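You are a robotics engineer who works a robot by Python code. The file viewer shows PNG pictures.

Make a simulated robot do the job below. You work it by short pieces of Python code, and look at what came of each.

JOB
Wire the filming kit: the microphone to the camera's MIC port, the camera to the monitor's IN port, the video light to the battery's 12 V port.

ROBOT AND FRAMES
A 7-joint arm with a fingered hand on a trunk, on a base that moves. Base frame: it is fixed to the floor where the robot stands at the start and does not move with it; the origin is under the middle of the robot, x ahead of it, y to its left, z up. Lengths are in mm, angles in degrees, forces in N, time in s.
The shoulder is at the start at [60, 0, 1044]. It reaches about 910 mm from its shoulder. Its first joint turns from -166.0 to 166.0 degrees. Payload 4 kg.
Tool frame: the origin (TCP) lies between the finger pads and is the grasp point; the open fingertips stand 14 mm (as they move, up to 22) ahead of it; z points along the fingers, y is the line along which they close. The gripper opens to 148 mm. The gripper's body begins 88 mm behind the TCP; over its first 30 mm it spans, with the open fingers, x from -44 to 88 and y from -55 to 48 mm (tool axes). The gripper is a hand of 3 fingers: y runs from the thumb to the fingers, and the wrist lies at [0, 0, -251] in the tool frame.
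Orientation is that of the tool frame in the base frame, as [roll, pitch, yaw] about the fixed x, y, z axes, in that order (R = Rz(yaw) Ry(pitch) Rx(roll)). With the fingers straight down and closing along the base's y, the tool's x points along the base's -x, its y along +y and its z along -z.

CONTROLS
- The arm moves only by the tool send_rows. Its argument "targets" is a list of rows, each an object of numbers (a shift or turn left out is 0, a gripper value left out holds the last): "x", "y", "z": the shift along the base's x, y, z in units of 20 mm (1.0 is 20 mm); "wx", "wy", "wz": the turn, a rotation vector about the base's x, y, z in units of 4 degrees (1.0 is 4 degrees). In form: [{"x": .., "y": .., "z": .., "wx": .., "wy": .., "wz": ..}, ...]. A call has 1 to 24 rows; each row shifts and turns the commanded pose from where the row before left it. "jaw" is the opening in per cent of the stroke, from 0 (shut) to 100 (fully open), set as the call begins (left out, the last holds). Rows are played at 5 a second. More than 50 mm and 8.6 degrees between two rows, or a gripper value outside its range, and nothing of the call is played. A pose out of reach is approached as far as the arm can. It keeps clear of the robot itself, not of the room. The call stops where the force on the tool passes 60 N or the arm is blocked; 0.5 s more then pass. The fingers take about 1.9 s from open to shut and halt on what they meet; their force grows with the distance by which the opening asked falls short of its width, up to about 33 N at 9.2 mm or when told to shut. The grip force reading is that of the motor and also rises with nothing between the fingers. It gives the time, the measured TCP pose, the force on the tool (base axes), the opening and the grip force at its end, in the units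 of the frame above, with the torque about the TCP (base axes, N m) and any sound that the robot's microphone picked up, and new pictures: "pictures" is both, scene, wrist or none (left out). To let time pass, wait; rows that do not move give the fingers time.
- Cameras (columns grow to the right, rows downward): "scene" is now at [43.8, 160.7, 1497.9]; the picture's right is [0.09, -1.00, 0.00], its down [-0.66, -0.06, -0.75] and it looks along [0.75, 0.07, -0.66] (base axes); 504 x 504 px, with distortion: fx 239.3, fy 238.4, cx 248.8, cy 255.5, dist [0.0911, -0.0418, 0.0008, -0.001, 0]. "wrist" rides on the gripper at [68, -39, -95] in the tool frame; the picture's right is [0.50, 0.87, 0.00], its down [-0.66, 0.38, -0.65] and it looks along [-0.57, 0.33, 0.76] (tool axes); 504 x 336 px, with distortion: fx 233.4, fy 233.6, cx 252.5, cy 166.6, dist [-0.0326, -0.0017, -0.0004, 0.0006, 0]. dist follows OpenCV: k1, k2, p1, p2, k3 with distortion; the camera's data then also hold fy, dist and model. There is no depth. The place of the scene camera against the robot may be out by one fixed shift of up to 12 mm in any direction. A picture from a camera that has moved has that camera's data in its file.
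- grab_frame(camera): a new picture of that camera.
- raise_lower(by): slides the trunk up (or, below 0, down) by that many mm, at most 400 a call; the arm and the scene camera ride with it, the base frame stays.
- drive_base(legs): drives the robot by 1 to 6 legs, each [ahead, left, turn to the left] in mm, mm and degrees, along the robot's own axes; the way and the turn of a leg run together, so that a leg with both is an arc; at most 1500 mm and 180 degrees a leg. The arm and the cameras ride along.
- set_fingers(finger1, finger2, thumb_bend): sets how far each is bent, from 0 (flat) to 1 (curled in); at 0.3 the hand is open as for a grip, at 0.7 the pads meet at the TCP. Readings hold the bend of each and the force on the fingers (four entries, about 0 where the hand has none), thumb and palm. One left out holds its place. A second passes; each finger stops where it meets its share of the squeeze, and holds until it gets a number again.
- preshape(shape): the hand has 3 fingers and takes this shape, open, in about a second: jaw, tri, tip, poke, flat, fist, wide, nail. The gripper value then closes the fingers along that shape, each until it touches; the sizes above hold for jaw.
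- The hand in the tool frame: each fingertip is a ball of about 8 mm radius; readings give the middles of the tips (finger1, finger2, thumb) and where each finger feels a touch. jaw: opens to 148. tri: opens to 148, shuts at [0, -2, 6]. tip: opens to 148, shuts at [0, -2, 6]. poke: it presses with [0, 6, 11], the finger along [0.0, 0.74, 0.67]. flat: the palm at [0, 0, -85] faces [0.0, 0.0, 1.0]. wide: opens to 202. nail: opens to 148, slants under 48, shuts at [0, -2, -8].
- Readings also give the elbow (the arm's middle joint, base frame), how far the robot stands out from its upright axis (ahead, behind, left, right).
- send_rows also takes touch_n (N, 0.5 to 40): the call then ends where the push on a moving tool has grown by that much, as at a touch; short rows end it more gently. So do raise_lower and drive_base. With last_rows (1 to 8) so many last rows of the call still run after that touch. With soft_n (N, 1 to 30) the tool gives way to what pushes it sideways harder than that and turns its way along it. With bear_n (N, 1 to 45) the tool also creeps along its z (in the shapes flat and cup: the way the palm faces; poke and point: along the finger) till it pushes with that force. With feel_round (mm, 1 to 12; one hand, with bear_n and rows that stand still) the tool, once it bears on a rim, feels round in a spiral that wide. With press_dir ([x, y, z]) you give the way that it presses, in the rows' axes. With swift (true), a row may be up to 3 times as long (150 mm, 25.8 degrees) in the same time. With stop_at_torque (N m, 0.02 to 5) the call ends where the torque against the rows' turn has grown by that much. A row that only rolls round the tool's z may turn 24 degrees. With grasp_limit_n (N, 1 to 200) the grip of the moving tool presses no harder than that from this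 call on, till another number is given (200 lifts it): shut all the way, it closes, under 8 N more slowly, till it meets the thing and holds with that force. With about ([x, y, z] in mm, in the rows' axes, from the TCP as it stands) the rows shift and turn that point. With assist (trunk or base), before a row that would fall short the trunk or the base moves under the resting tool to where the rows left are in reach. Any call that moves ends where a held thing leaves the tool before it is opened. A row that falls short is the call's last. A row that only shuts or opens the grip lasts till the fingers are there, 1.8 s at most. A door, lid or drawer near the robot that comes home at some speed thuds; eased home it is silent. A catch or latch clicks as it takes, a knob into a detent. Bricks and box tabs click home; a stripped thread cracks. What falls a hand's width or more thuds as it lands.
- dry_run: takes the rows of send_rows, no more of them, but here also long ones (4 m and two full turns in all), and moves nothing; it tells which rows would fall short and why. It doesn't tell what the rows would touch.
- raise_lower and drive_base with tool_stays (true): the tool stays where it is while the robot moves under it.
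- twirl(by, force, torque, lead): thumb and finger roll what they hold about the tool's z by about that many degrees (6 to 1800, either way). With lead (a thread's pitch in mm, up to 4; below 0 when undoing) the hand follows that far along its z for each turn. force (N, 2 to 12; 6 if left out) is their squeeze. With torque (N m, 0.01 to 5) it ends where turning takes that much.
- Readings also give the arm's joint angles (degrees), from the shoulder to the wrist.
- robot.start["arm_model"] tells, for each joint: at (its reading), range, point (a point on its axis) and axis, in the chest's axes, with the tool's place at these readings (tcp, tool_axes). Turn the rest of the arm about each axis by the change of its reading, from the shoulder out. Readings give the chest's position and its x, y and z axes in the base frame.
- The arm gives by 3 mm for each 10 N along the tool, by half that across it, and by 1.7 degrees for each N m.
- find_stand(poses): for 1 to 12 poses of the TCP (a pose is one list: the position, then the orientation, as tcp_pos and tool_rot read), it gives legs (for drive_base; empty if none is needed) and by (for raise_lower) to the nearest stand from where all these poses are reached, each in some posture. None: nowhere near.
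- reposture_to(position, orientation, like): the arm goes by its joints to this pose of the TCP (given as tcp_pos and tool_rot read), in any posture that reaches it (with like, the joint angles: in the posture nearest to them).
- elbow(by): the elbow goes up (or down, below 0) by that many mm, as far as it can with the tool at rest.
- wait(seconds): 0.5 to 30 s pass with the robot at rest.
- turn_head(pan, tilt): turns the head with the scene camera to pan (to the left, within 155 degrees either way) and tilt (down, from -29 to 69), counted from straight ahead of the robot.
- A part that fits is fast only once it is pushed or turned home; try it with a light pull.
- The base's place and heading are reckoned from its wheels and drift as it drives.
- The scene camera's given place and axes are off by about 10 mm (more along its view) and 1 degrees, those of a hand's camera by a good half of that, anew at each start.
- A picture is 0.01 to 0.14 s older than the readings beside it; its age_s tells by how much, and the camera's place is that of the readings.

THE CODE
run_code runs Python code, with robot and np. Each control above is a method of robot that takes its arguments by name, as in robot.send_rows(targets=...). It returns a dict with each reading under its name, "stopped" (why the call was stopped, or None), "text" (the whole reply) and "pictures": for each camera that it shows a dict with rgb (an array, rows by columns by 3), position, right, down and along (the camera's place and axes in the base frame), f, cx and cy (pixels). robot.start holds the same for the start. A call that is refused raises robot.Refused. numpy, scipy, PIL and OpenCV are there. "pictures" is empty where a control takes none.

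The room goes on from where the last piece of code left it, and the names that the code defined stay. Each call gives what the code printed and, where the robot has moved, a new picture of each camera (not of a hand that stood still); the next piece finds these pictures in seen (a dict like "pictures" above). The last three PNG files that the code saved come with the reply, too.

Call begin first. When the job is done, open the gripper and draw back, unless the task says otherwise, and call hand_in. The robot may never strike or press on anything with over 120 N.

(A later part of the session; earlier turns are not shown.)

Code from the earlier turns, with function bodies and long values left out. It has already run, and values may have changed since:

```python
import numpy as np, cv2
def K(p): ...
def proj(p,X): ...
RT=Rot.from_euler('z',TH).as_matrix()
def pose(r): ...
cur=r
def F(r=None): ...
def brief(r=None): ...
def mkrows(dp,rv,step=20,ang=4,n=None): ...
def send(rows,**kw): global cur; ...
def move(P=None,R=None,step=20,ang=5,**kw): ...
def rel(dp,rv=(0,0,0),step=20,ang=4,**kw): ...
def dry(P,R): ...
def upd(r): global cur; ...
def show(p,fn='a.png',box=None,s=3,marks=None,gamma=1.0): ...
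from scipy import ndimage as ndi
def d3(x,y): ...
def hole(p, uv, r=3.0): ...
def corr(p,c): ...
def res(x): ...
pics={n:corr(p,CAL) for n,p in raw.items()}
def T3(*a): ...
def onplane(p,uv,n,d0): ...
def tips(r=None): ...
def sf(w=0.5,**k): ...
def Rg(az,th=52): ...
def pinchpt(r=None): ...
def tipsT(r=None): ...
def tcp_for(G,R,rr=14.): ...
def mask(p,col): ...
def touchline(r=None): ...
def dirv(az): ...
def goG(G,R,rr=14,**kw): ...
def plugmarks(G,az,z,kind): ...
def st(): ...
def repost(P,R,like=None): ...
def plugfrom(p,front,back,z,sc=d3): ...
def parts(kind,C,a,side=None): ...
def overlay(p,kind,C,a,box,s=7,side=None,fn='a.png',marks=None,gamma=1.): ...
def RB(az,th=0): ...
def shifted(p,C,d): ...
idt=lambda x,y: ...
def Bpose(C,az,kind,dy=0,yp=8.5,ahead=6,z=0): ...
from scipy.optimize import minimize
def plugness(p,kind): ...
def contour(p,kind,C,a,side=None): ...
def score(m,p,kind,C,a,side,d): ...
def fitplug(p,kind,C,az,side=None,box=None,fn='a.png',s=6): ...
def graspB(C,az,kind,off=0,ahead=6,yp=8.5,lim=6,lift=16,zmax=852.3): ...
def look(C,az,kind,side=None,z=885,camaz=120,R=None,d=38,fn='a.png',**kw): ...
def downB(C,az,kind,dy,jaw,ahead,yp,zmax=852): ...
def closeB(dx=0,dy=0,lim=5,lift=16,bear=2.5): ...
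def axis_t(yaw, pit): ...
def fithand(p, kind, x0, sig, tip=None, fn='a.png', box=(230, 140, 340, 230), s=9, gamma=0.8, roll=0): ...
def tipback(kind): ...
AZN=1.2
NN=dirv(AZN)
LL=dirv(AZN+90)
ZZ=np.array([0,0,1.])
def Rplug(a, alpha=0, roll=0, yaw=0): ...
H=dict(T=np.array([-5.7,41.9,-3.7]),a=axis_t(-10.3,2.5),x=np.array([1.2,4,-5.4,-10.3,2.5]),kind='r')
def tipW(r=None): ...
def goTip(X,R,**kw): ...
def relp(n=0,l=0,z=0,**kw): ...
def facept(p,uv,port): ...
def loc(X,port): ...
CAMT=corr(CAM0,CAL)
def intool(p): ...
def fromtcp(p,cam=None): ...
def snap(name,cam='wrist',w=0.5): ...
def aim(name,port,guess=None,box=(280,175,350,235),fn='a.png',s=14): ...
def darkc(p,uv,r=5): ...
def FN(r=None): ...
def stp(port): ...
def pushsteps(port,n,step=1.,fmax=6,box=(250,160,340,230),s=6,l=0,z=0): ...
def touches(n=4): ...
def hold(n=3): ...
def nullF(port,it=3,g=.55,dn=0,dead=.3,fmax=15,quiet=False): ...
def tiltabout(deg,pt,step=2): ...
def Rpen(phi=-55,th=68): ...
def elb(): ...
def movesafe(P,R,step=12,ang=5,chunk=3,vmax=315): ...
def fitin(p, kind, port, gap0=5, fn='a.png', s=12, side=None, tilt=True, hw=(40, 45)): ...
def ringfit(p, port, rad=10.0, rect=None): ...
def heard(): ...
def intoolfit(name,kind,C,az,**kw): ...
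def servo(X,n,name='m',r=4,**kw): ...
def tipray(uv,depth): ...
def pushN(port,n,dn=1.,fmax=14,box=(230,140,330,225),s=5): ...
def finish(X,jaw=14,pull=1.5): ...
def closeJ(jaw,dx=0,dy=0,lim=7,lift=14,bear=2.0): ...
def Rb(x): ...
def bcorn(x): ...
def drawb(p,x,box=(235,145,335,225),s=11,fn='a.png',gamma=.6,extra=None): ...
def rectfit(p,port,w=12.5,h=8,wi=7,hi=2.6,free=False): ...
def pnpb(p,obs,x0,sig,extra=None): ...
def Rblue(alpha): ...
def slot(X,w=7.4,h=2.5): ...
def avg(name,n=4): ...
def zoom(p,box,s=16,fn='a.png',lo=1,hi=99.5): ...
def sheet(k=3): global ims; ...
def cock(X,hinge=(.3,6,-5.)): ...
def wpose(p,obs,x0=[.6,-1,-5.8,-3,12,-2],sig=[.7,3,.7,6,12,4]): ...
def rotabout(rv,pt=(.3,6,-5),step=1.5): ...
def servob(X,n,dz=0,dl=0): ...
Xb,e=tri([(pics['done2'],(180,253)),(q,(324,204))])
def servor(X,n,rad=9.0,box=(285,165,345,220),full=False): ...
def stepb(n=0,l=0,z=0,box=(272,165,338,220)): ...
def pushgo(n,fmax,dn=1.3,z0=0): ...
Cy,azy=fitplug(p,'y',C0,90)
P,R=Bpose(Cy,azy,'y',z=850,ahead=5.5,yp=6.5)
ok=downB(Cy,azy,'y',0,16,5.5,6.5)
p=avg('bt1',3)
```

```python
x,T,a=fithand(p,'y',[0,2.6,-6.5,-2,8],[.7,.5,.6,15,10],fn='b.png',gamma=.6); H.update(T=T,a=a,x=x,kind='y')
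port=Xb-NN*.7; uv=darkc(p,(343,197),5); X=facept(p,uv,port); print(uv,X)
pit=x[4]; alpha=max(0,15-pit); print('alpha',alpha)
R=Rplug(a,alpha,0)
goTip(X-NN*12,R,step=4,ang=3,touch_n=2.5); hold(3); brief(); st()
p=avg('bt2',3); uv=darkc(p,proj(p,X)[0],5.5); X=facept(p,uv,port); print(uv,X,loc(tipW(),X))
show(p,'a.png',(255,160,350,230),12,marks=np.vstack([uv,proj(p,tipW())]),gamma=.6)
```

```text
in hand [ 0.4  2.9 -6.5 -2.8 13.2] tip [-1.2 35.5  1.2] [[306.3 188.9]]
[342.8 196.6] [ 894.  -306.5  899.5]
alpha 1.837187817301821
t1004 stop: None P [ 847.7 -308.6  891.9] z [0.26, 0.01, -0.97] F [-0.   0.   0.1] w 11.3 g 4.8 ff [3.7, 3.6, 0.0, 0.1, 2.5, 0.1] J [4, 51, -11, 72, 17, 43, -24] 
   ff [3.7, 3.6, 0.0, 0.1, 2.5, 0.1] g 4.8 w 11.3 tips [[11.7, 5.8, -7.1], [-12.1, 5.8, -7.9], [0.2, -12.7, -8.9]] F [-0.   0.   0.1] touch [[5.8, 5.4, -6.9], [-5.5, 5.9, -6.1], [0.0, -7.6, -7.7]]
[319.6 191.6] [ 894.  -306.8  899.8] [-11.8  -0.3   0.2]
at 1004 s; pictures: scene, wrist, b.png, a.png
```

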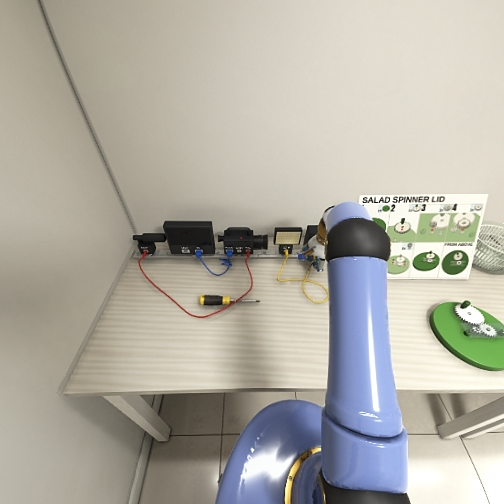

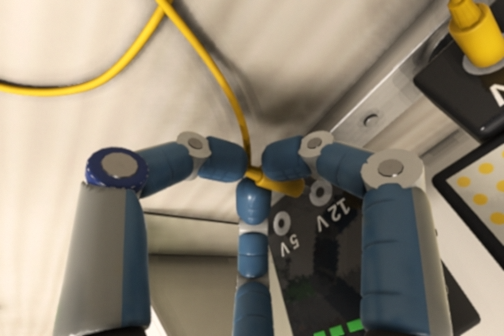

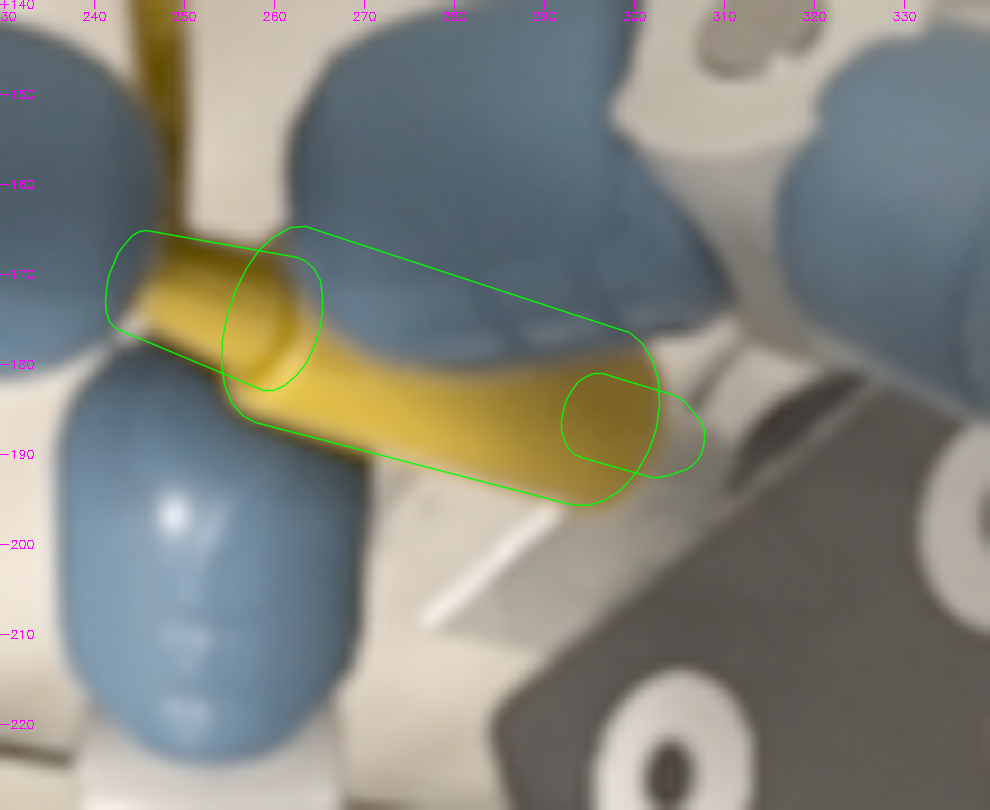

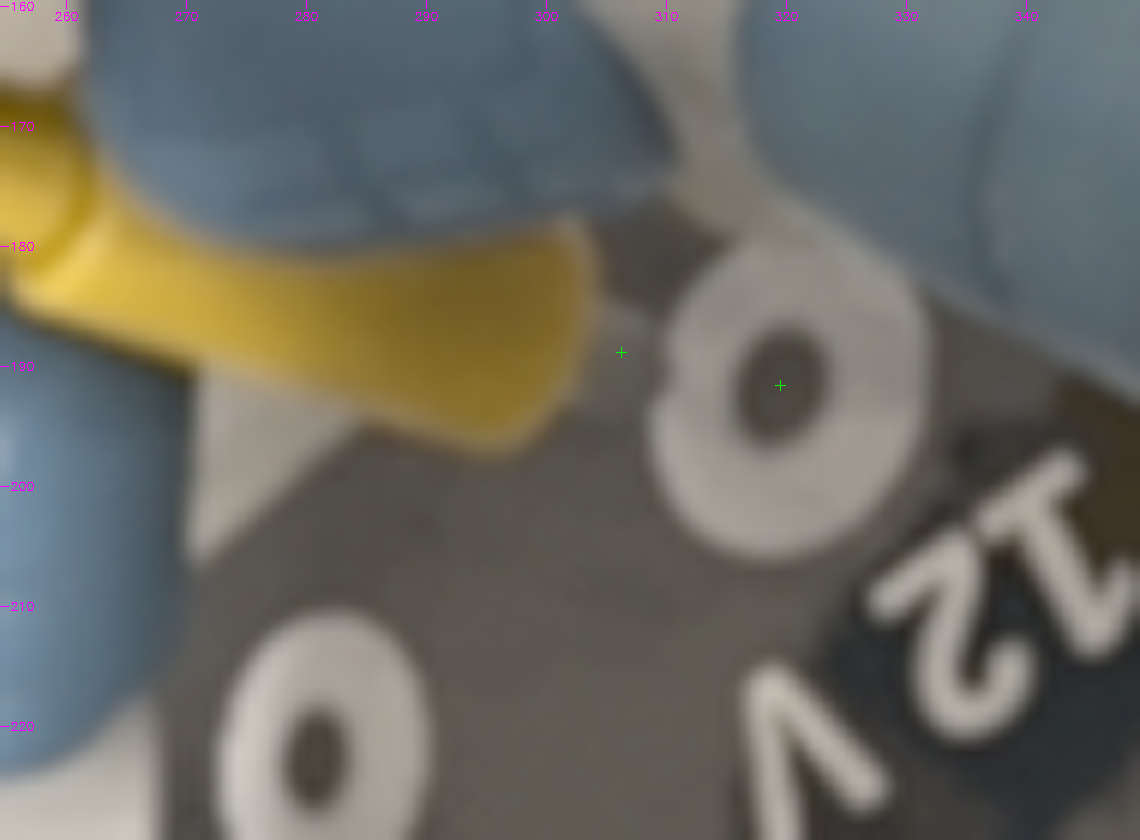

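```python
depy=np.linalg.norm(H['T']-np.array(CAMT['position'])); H['T']=tipray((307.6,189.8),depy-1); print(H['T'])
ims=[]
X=servor(X,-7.5,full=True,box=(280,162,340,217))
d=loc(tipW(),X)
stepb(-4-d[0],-d[1],-d[2],box=(280,162,340,217)); stepb(2,0,0,box=(280,162,340,217))
sheet(3); st()
```

```text
[-0.5 35.7 -0. ]
tip rel [-8.2  0.5 -0.1] F [-0.2 -0.1  0.1] [3.8, 3.7, 0.1, 0.0, 2.5, 0.0] Tq [12.  8. 10.]
[ 4.2 -0.5  0.1] F [-0.5 -0.3  0. ] Tq [14. 17. 10.] [3.6, 3.7, 0.1, 0.1, 2.4, 0.0] 11.3 []
[2 0 0] F [-0.2 -0.   0.3] Tq [-16. -27.  20.] [3.8, 3.7, 0.0, 0.0, 2.4, 0.0] 11.3 []
   ff [3.8, 3.7, 0.0, 0.0, 2.4, 0.0] g 5.2 w 11.3 tips [[11.7, 5.8, -7.1], [-12.1, 5.8, -7.9], [0.2, -12.7, -8.9]] F [-0.2 -0.   0.3] touch [[6.9, 5.9, -7.3], [-6.6, 6.1, -5.3], [-0.1, -7.1, -7.7]]
at 1007 s; pictures: scene, wrist, a.png
```

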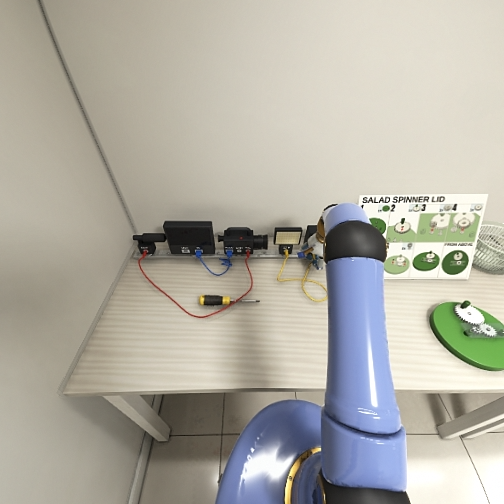

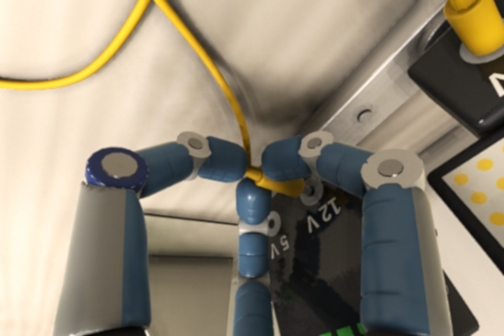

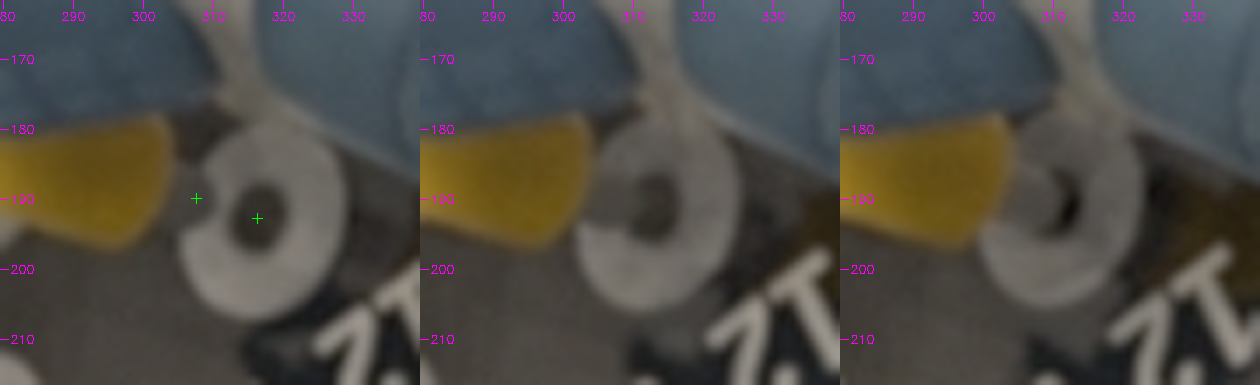

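```python
stepb(2,0,0)
pushgo(5,5.5)
```

```text
[2 0 0] F [-0.5 -0.   0.2] Tq [16. 27. 10.] [3.8, 4.0, 0.0, 0.0, 2.5, 0.0] 10.8 []
[ 1.3 -0.   0. ] F [-1.9  0.1 -0.2] Tq [26. 25.  0.] [3.8, 3.9, 0.1, 0.0, 3.2, 0.0] 10.8 []
[ 1.3  0.  -0. ] F [-2.9 -0.   0.1] Tq [-29.   6.   0.] [3.8, 3.8, 0.0, 0.0, 3.6, 0.0] 10.9 []
[ 1.3 -0.   0. ] F [-4.2 -0.  -0.5] Tq [ -6. -29. -20.] [3.8, 4.0, 0.0, 0.1, 4.3, 0.1] 10.9 []
[ 1.3 -0.  -0.2] F [-6.1 -0.2 -0.5] Tq [ -4. -20.  30.] [3.9, 3.8, 0.1, 0.0, 5.1, 0.1] 11.2 []
   ff [3.9, 3.8, 0.1, 0.0, 5.1, 0.1] g 5.0 w 11.2 tips [[11.9, 5.4, -8.1], [-11.5, 5.3, -8.0], [0.3, -14.0, -9.4]] F [-6.1 -0.3 -0.5] touch [[5.6, 5.0, -6.1], [-4.8, 4.3, -6.0], [-0.3, -8.1, -7.5]]
at 1012 s; pictures: scene, wrist, a.png
```

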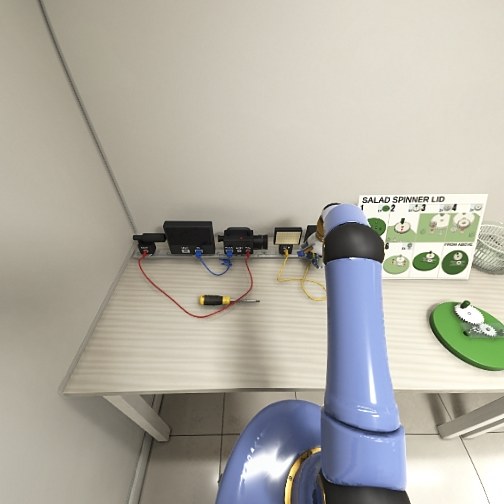

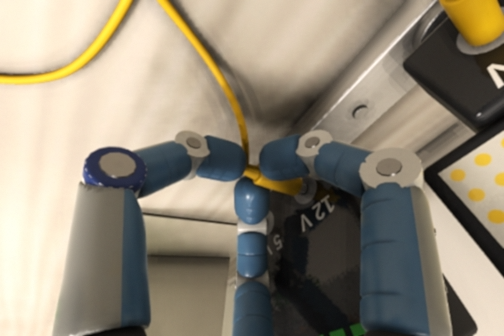

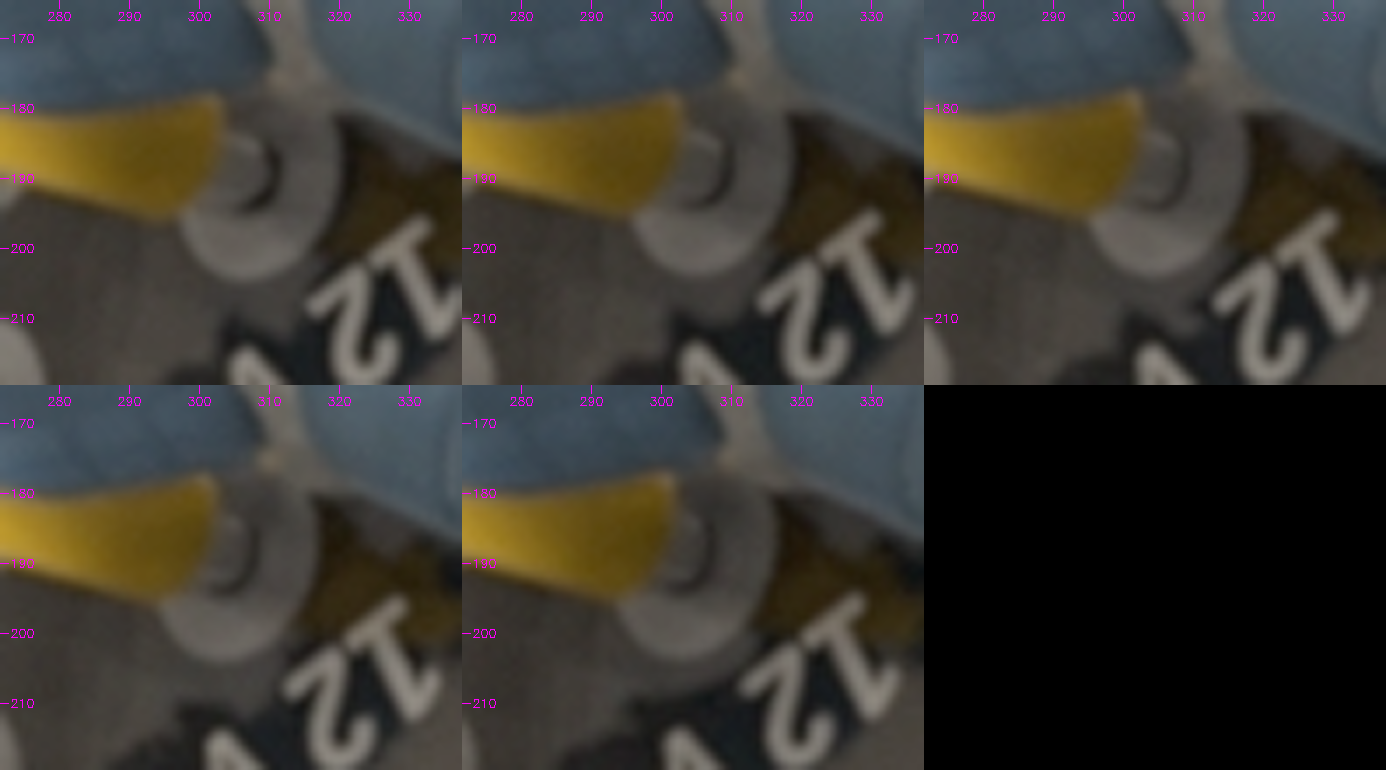

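```python
stepb(-.6,0,.8)
for i in range(2):
    ab=(RT@pose(cur)[1]@np.array([.3,5.6,-6.])).tolist(); send(mkrows([0,0,0],-LL*4,ang=2)+[{}]*4,about=ab); st()
    ims.append(show(snap('t',w=0),None,(272,165,338,220),7,gamma=.7))
p=avg('bt3',3); x,T,a=fithand(p,'y',[0,1.5,-6.5,-2,18],[.7,1,.6,15,10],fn='b.png',gamma=.6); print('world axis',pose(cur)[1]@a)
send([{}]*3,jaw=0,grasp_limit_n=9); st()
pushgo(3,10,z0=-.5)
```

```text
[-0.6  0.   0.8] F [-5.4 -0.  -0.3] Tq [  4. -31.  30.] [4.2, 3.7, 0.0, 0.0, 4.7, 0.0] 11.3 []
   ff [4.6, 4.0, 0.0, 0.0, 5.2, 0.1] g 4.9 w 11.1 tips [[11.9, 5.4, -8.1], [-11.5, 5.3, -8.0], [0.3, -14.0, -9.4]] F [-5.1 -0.3 -1.6] touch [[6.8, 5.2, -4.6], [-5.2, 5.5, -5.3], [0.7, -8.0, -8.8]]
   ff [4.7, 4.1, 0.0, 0.0, 5.5, 0.0] g 4.9 w 11.2 tips [[11.9, 5.4, -8.1], [-11.5, 5.3, -8.0], [0.3, -14.0, -9.4]] F [-5.3 -0.1 -2.1] touch [[6.2, 5.2, -4.1], [-4.4, 4.9, -4.6], [0.2, -7.7, -7.8]]
in hand [ 0.6  1.7 -6.1 -1.7 19. ] tip [-0.3 33.4  4.9] [[303.4 182.2]]
world axis [1.  0.  0.1]
   ff [6.6, 6.0, 0.0, 0.0, 8.4, 0.0] g 8.4 w 11.1 tips [[11.9, 5.4, -8.1], [-11.5, 5.3, -8.0], [0.4, -12.7, -9.9]] F [-5.7 -0.2 -1.9] touch [[5.8, 5.6, -3.6], [-4.6, 6.2, -4.9], [-0.1, -8.3, -7.5]]
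[ 1.3 -0.  -0.6] F [-7.  -0.2 -1.6] Tq [ 31. -47. -40.] [6.5, 6.4, 0.1, 0.0, 9.9, 0.1] 11.2 []
[ 1.3 -0.  -0.5] F [-9.3 -0.  -1.5] Tq [ 13. -34. -20.] [6.9, 6.1, 0.1, 0.0, 10.7, 0.0] 11.9 []
[ 1.3 -0.  -0.5] F [-10.6   0.2  -1.5] Tq [ 31. -47.   0.] [7.1, 5.8, 0.0, 0.1, 11.7, 0.0] 12.2 []
   ff [7.1, 5.8, 0.0, 0.1, 11.7, 0.0] g 9.2 w 12.2 tips [[12.1, 3.5, -9.2], [-11.6, 5.2, -9.1], [-0.8, -14.1, -8.7]] F [-10.6  -0.   -1.5] touch [[5.8, 3.8, -4.9], [-5.1, 5.0, -3.4], [-0.3, -8.9, -8.3]]
at 1019 s; pictures: scene, wrist, b.png, a.png
```

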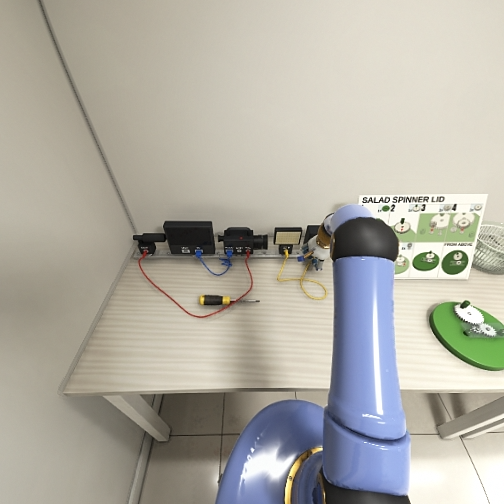

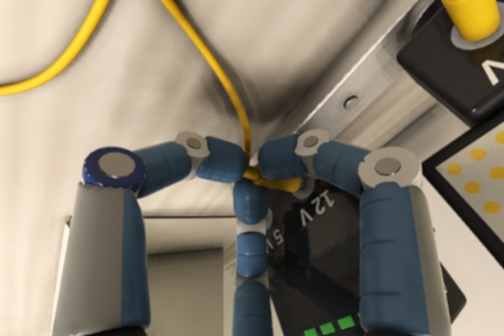

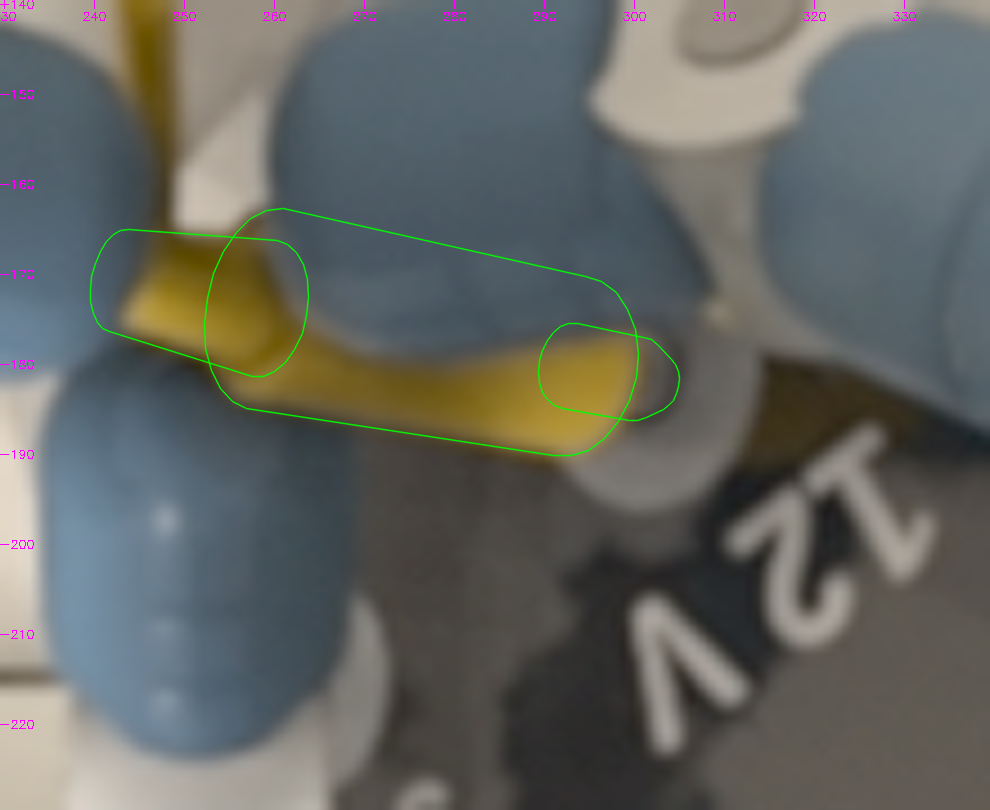

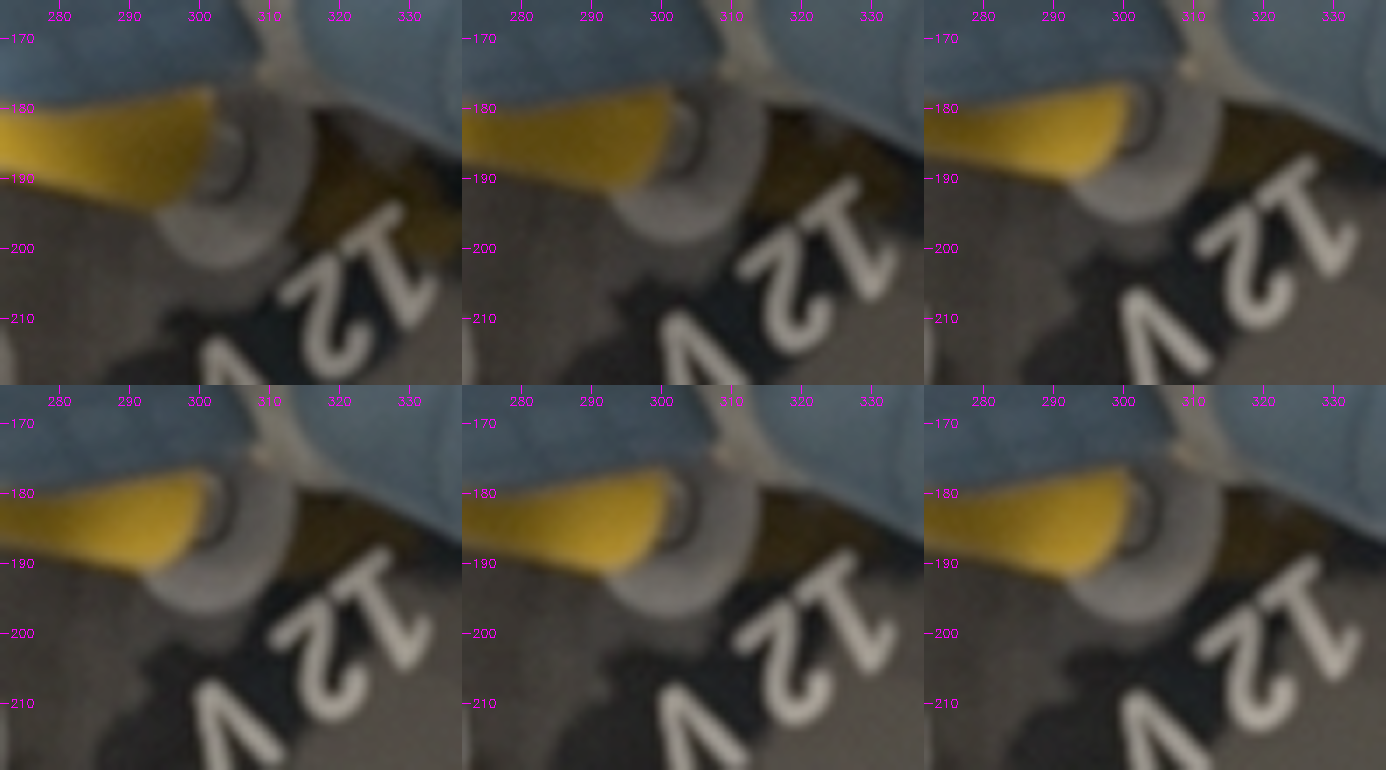

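```python
stepb(-2.5,0,.8)
send([{}]*3,grasp_limit_n=5)
stepb(0,0,1.4); stepb(0,0,1.4)
p=avg('bt4',3); x,T,a=fithand(p,'y',[0,1.5,-6.5,-2,22],[.7,1,.6,15,10],fn='b.png',gamma=.6); w=pose(cur)[1]@a; print('nose-up %.1f yaw %.1f'%(np.degrees(np.arcsin(w[2])),np.degrees(np.arctan2(w[1],w[0]))-AZN))
send([{}]*3,grasp_limit_n=9); st()
for i in range(3):
    stepb(1.3,0,0)
    if heard(): break
sheet(3); st()
```

```text
[-2.5  0.   0.8] F [-7.  -0.1 -2. ] Tq [26. 25. 30.] [7.6, 6.8, 0.0, 0.0, 9.8, 0.0] 12.2 []
[0.  0.  1.4] F [-6.4 -0.2 -2. ] Tq [-22.  -6.  30.] [4.8, 4.7, 0.0, 0.0, 7.6, 0.0] 11.2 []
[0.  0.  1.4] F [-7.6 -0.  -2.4] Tq [-41.  -1.  30.] [5.2, 4.5, 0.0, 0.0, 7.6, 0.0] 11.1 []
in hand [ 0.7  1.5 -5.9 -1.7 20.7] tip [-0.2 33.   6. ] [[302.6 180.5]]
nose-up 2.4 yaw 1.1
   ff [6.8, 6.5, 0.1, 0.0, 9.8, 0.0] g 9.4 w 11.2 tips [[12.2, 3.9, -8.6], [-11.0, 4.0, -8.4], [-0.8, -13.9, -9.0]] F [-7.6 -0.2 -2.7] touch [[5.6, 4.6, -2.5], [-4.9, 5.3, -3.4], [-0.6, -8.7, -8.0]]
[1.3 0.  0. ] F [-8.7  0.2 -2.1] Tq [14. 17. 10.] [6.9, 6.5, 0.0, 0.0, 11.1, 0.0] 11.2 []
[1.3 0.  0. ] F [-11.3  -0.4  -2.1] Tq [-31.  -4. -10.] [6.8, 6.5, 0.0, 0.0, 12.2, 0.0] 11.2 []
[1.3 0.  0. ] F [-12.8  -0.5  -2.5] Tq [ 10.  -2. -30.] [6.7, 6.8, 0.0, 0.1, 13.3, 0.0] 11.3 []
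   ff [6.7, 6.8, 0.0, 0.1, 13.3, 0.0] g 8.8 w 11.3 tips [[12.0, 3.3, -7.7], [-11.0, 4.0, -8.4], [-0.8, -13.9, -9.0]] F [-12.8  -0.8  -2.5] touch [[6.4, 3.6, -3.0], [-5.5, 3.5, -3.4], [0.1, -9.2, -7.8]]
at 1026 s; pictures: scene, wrist, b.png, a.png
```

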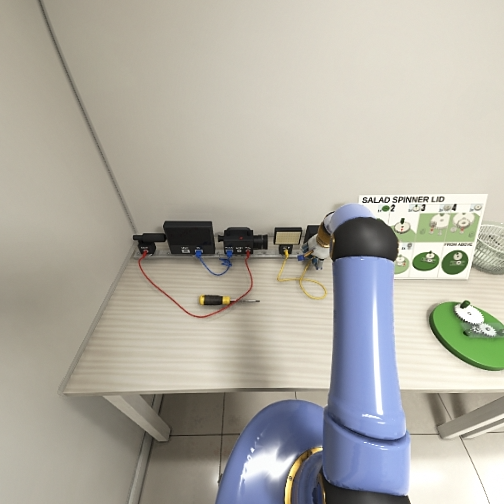

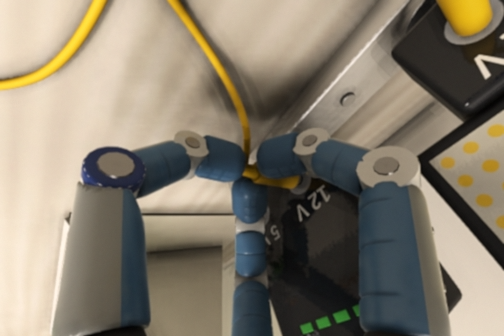

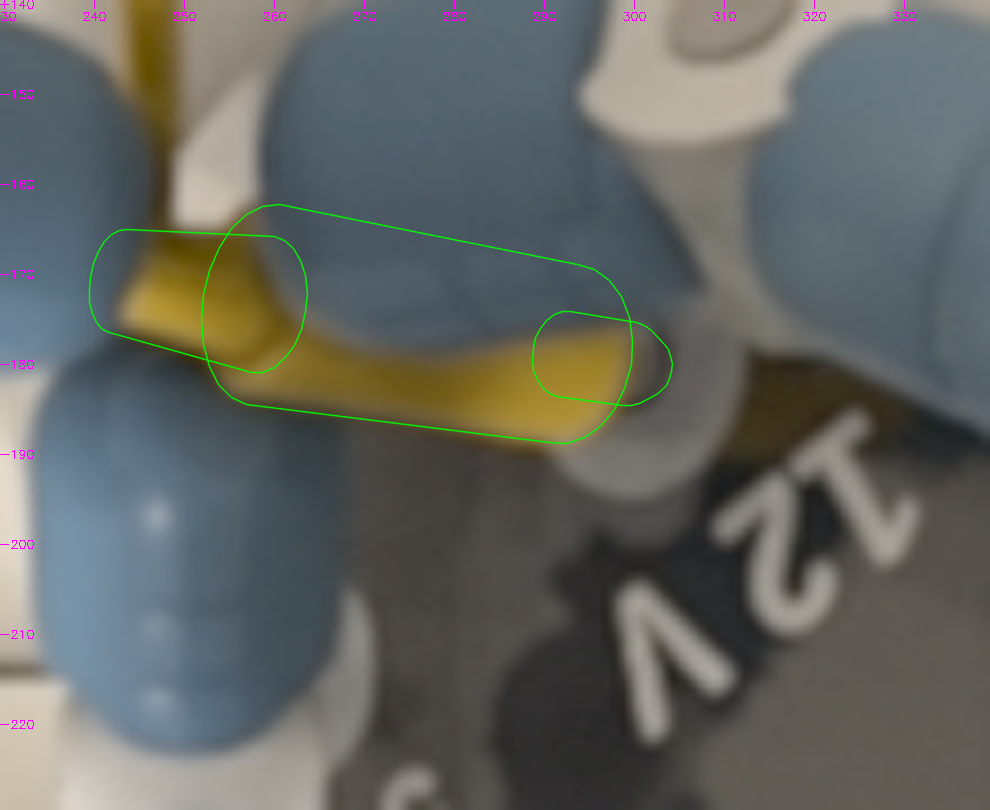

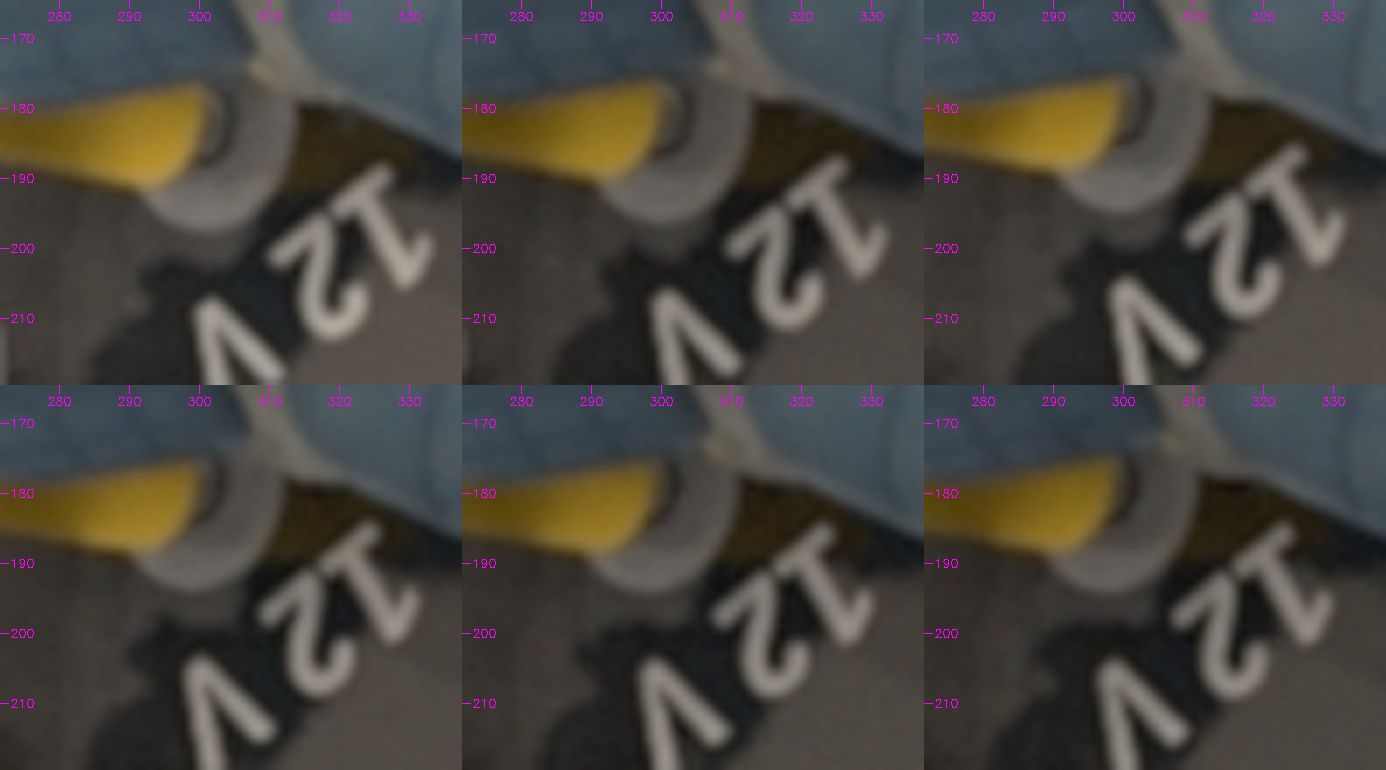

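```python
stepb(-3.5,0,0); ims=[]
p=avg('bt5',4)
def ringfit2(p,port,rad,th=(-60,130)):
    g=cv2.GaussianBlur(p.get('rgbf',p['rgb']).astype(np.float32).mean(2),(0,0),.6); f=lambda X:ndi.map_coordinates(g,[X[:,1],X[:,0]],order=1,mode='nearest')
    t=np.radians(np.linspace(*th,50)); E=np.outer(np.cos(t),LL)+np.outer(np.sin(t),ZZ)
    def cost(x):
        c=port+LL*x[0]+ZZ*x[1]; a=f(proj(p,c+E*(rad-.7))); b=f(proj(p,c+E*(rad+.7))); return -np.mean(np.clip((a-b)/(a+b+10),0,.3))
    best=min((minimize(cost,[i,j],method='Nelder-Mead',options=dict(initial_simplex=np.array([i,j])+np.vstack([np.zeros(2),np.diag([.8,.8])]),xatol=.02,fatol=1e-4)) for i in(-1.5,0,1.5) for j in(-1.5,0,1.5)),key=lambda r:r.fun)
    return port+LL*best.x[0]+ZZ*best.x[1]
r0=ringfit(pics['bt2'],X,9.2)
X5=ringfit2(p,X,9.25,(30,200)); print(X5); cock(X5,(.5,4.2,-6)); st()
t=np.linspace(0,2*np.pi,24); show(p,'a.png',(235,150,330,215),12,marks=proj(p,X5+9.25*(np.outer(np.cos(t),LL)+np.outer(np.sin(t),ZZ))),gamma=.6)
```

```text
[-3.5  0.   0. ] F [-6.1 -0.4 -1.7] Tq [10. -2.  0.] [7.5, 7.2, 0.1, 0.0, 9.7, 0.0] 10.6 []
ring [ 894.  -306.8  900.2] r 8.79 q 0.24
[ 894.  -305.7  898. ]
  slot from hinge [26.7  1.4 -0.6] nose-up -1.3 yaw-left 2.9
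   ff [7.5, 7.2, 0.1, 0.0, 9.7, 0.0] g 9.0 w 10.6 tips [[12.0, 4.4, -7.0], [-11.0, 4.0, -8.4], [-0.8, -13.9, -9.0]] F [-6.1 -0.5 -1.7] touch [[6.6, 4.5, -3.8], [-4.4, 4.4, -2.9], [0.7, -8.6, -7.7]]
at 1028 s; pictures: scene, wrist, a.png
```

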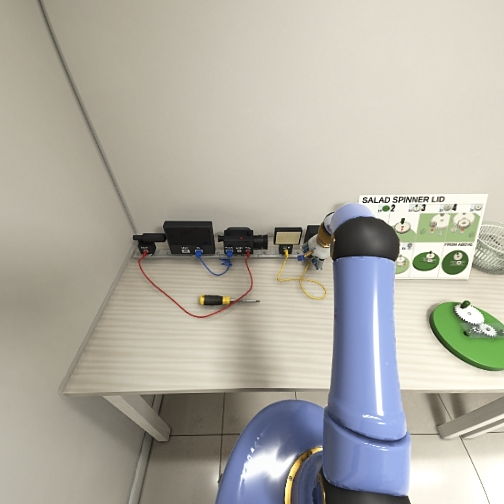

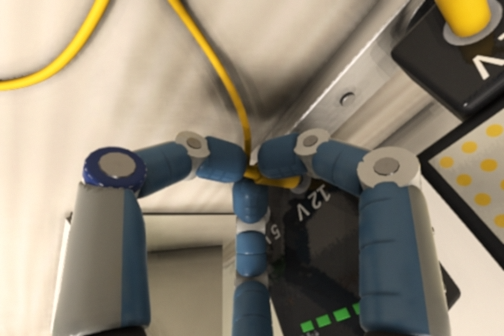

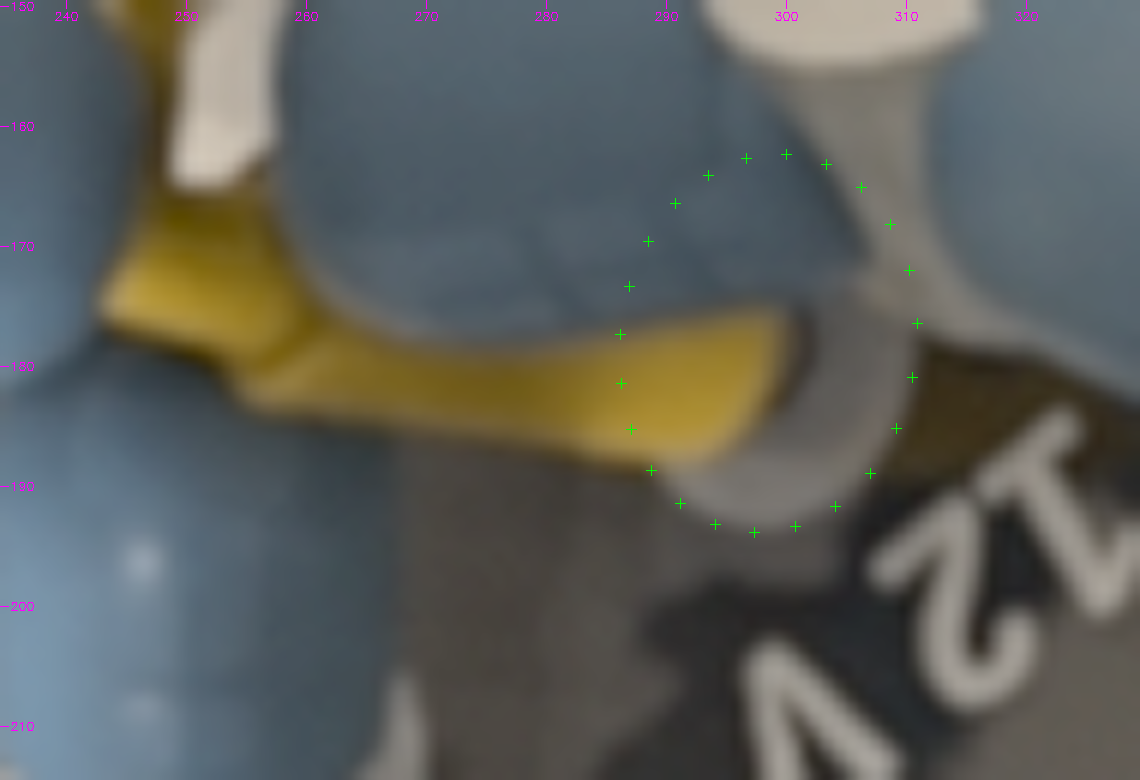

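```python
stepb(0,-.3,-.7)
send([{}]*3,jaw=0,grasp_limit_n=13); st()
pushgo(7,19,dn=1.6,z0=-.6)
```

```text
[ 0.  -0.3 -0.7] F [-6.9  0.3 -1.2] Tq [-27.  16.  50.] [7.5, 6.8, 0.0, 0.0, 9.9, 0.0] 10.6 []
   ff [10.6, 9.5, 0.0, 0.1, 13.5, 0.0] g 14.0 w 10.3 tips [[12.0, 4.4, -7.0], [-11.0, 4.0, -8.4], [0.2, -13.3, -8.1]] F [-7.5 -0.1 -1. ] touch [[5.4, 3.5, -2.9], [-4.8, 5.8, -3.7], [0.4, -8.7, -8.7]]
[ 1.6  0.  -0.2] F [-9.5  0.6 -0.9] Tq [  6. -22.  20.] [10.4, 9.2, 0.1, 0.0, 13.9, 0.1] 10.3 []
[ 1.6  0.3 -0.1] F [-14.3  -0.4  -1.9] Tq [-22. -57.   0.] [10.7, 9.5, 0.0, 0.0, 17.1, 0.0] 10.3 []
[ 1.6 -0.2 -0.6] F [-16.3  -0.6  -1. ] Tq [ -4. -20.  10.] [10.4, 9.4, 0.1, 0.0, 18.3, 0.0] 10.8 []
[ 1.6 -0.3 -0.2] F [-18.7   0.2  -1.8] Tq [-34. -64.  30.] [11.0, 9.7, 0.0, 0.1, 19.4, 0.1] 10.9 []
[ 1.6  0.  -0.5] F [-20.4  -0.2  -1.5] Tq [-30. -45. -10.] [11.2, 9.6, 0.0, 0.0, 20.4, 0.1] 11.3 []
   ff [11.2, 9.6, 0.0, 0.0, 20.4, 0.1] g 13.0 w 11.3 tips [[11.7, 1.4, -7.6], [-10.5, 3.6, -8.6], [0.2, -15.0, -8.5]] F [-20.4  -0.6  -1.5] touch [[5.4, 3.3, -4.1], [-3.2, 3.1, -4.3], [0.1, -9.9, -7.9]]
at 1035 s; pictures: scene, wrist, a.png
```

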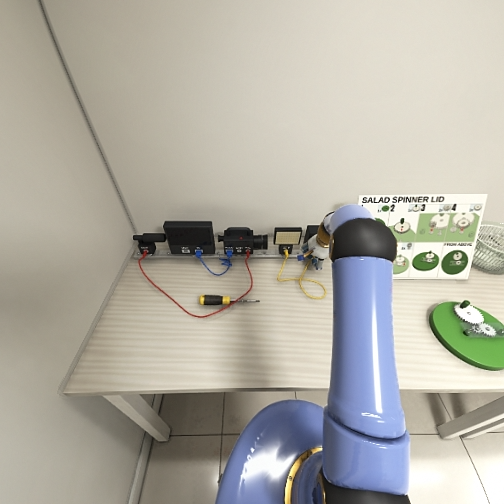

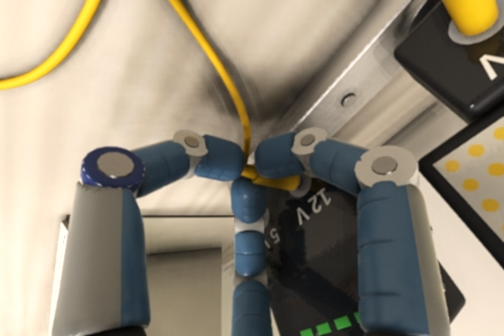

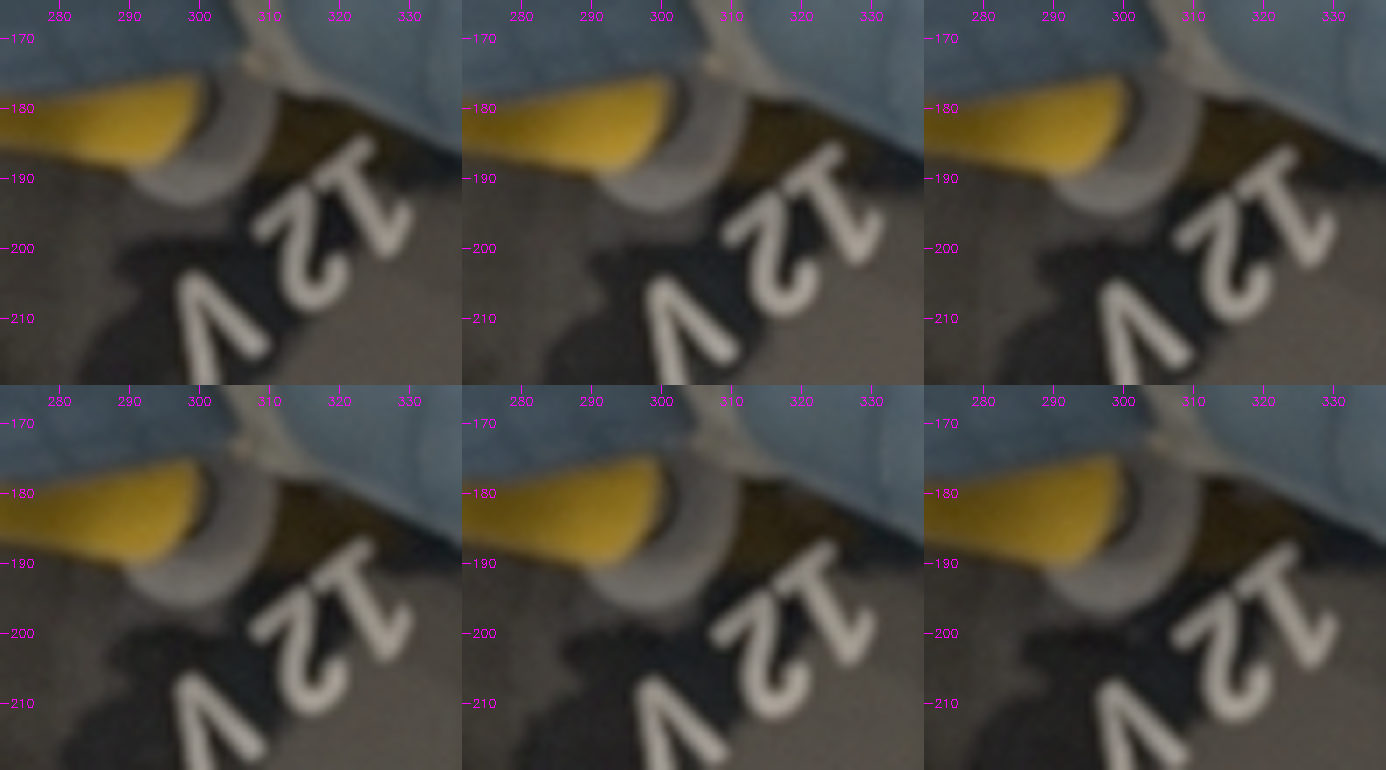

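```python
def gapx():
    p=snap('t',w=0); f=p['rgb'].astype(np.float32); m=plugness(p,'y'); g=cv2.GaussianBlur(f.mean(2),(0,0),.7)
    return p
stepb(-4,0,.5); stepb(-3,0,0)
send([{}]*3,grasp_limit_n=4); stepb(-1.5,0,0)
stepb(0,0,1.5); stepb(0,0,1.5); stepb(1.2,0,0); sheet(3); st()
p=avg('bt6',4); X5=ringfit2(p,X5,8.9,(30,200)); cock(X5,(.5,5,-6))
```

```text
[-4.   0.   0.5] F [-13.2  -0.4  -2.2] Tq [ -6. -29.  10.] [11.8, 10.4, 0.0, 0.0, 16.4, 0.0] 10.8 []
[-3  0  0] F [-7.1  0.2 -1.7] Tq [-12.  -8.   0.] [12.6, 11.1, 0.1, 0.0, 13.5, 0.0] 10.1 []
[-1.5  0.   0. ] F [-5.6 -0.  -0.7] Tq [ 2. 10. 40.] [4.8, 3.8, 0.0, 0.0, 5.6, 0.1] 10.8 []
[0.  0.  1.5] F [-5.1  0.7 -1.9] Tq [  2.  10. -10.] [4.8, 3.8, 0.1, 0.0, 5.4, 0.0] 10.8 []
[0.  0.  1.5] F [-5.1  0.4 -2.1] Tq [ 10.  -2. -40.] [4.9, 4.2, 0.1, 0.0, 5.5, 0.0] 10.9 []
[1.2 0.  0. ] F [-8.5 -0.1 -2. ] Tq [-25.  26. -30.] [4.8, 3.8, 0.0, 0.1, 7.3, 0.1] 11.1 []
   ff [4.8, 3.8, 0.0, 0.1, 7.3, 0.1] g 4.3 w 11.1 tips [[12.8, 4.1, -7.8], [-12.4, 5.4, -8.5], [0.1, -13.4, -8.7]] F [-8.5 -0.3 -2. ] touch [[5.8, 5.7, -3.4], [-4.9, 5.5, -2.5], [0.2, -7.6, -7.1]]
  slot from hinge [26.4  1.  -1.2] nose-up -2.6 yaw-left 2.2
at 1042 s; pictures: scene, wrist, a.png
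```

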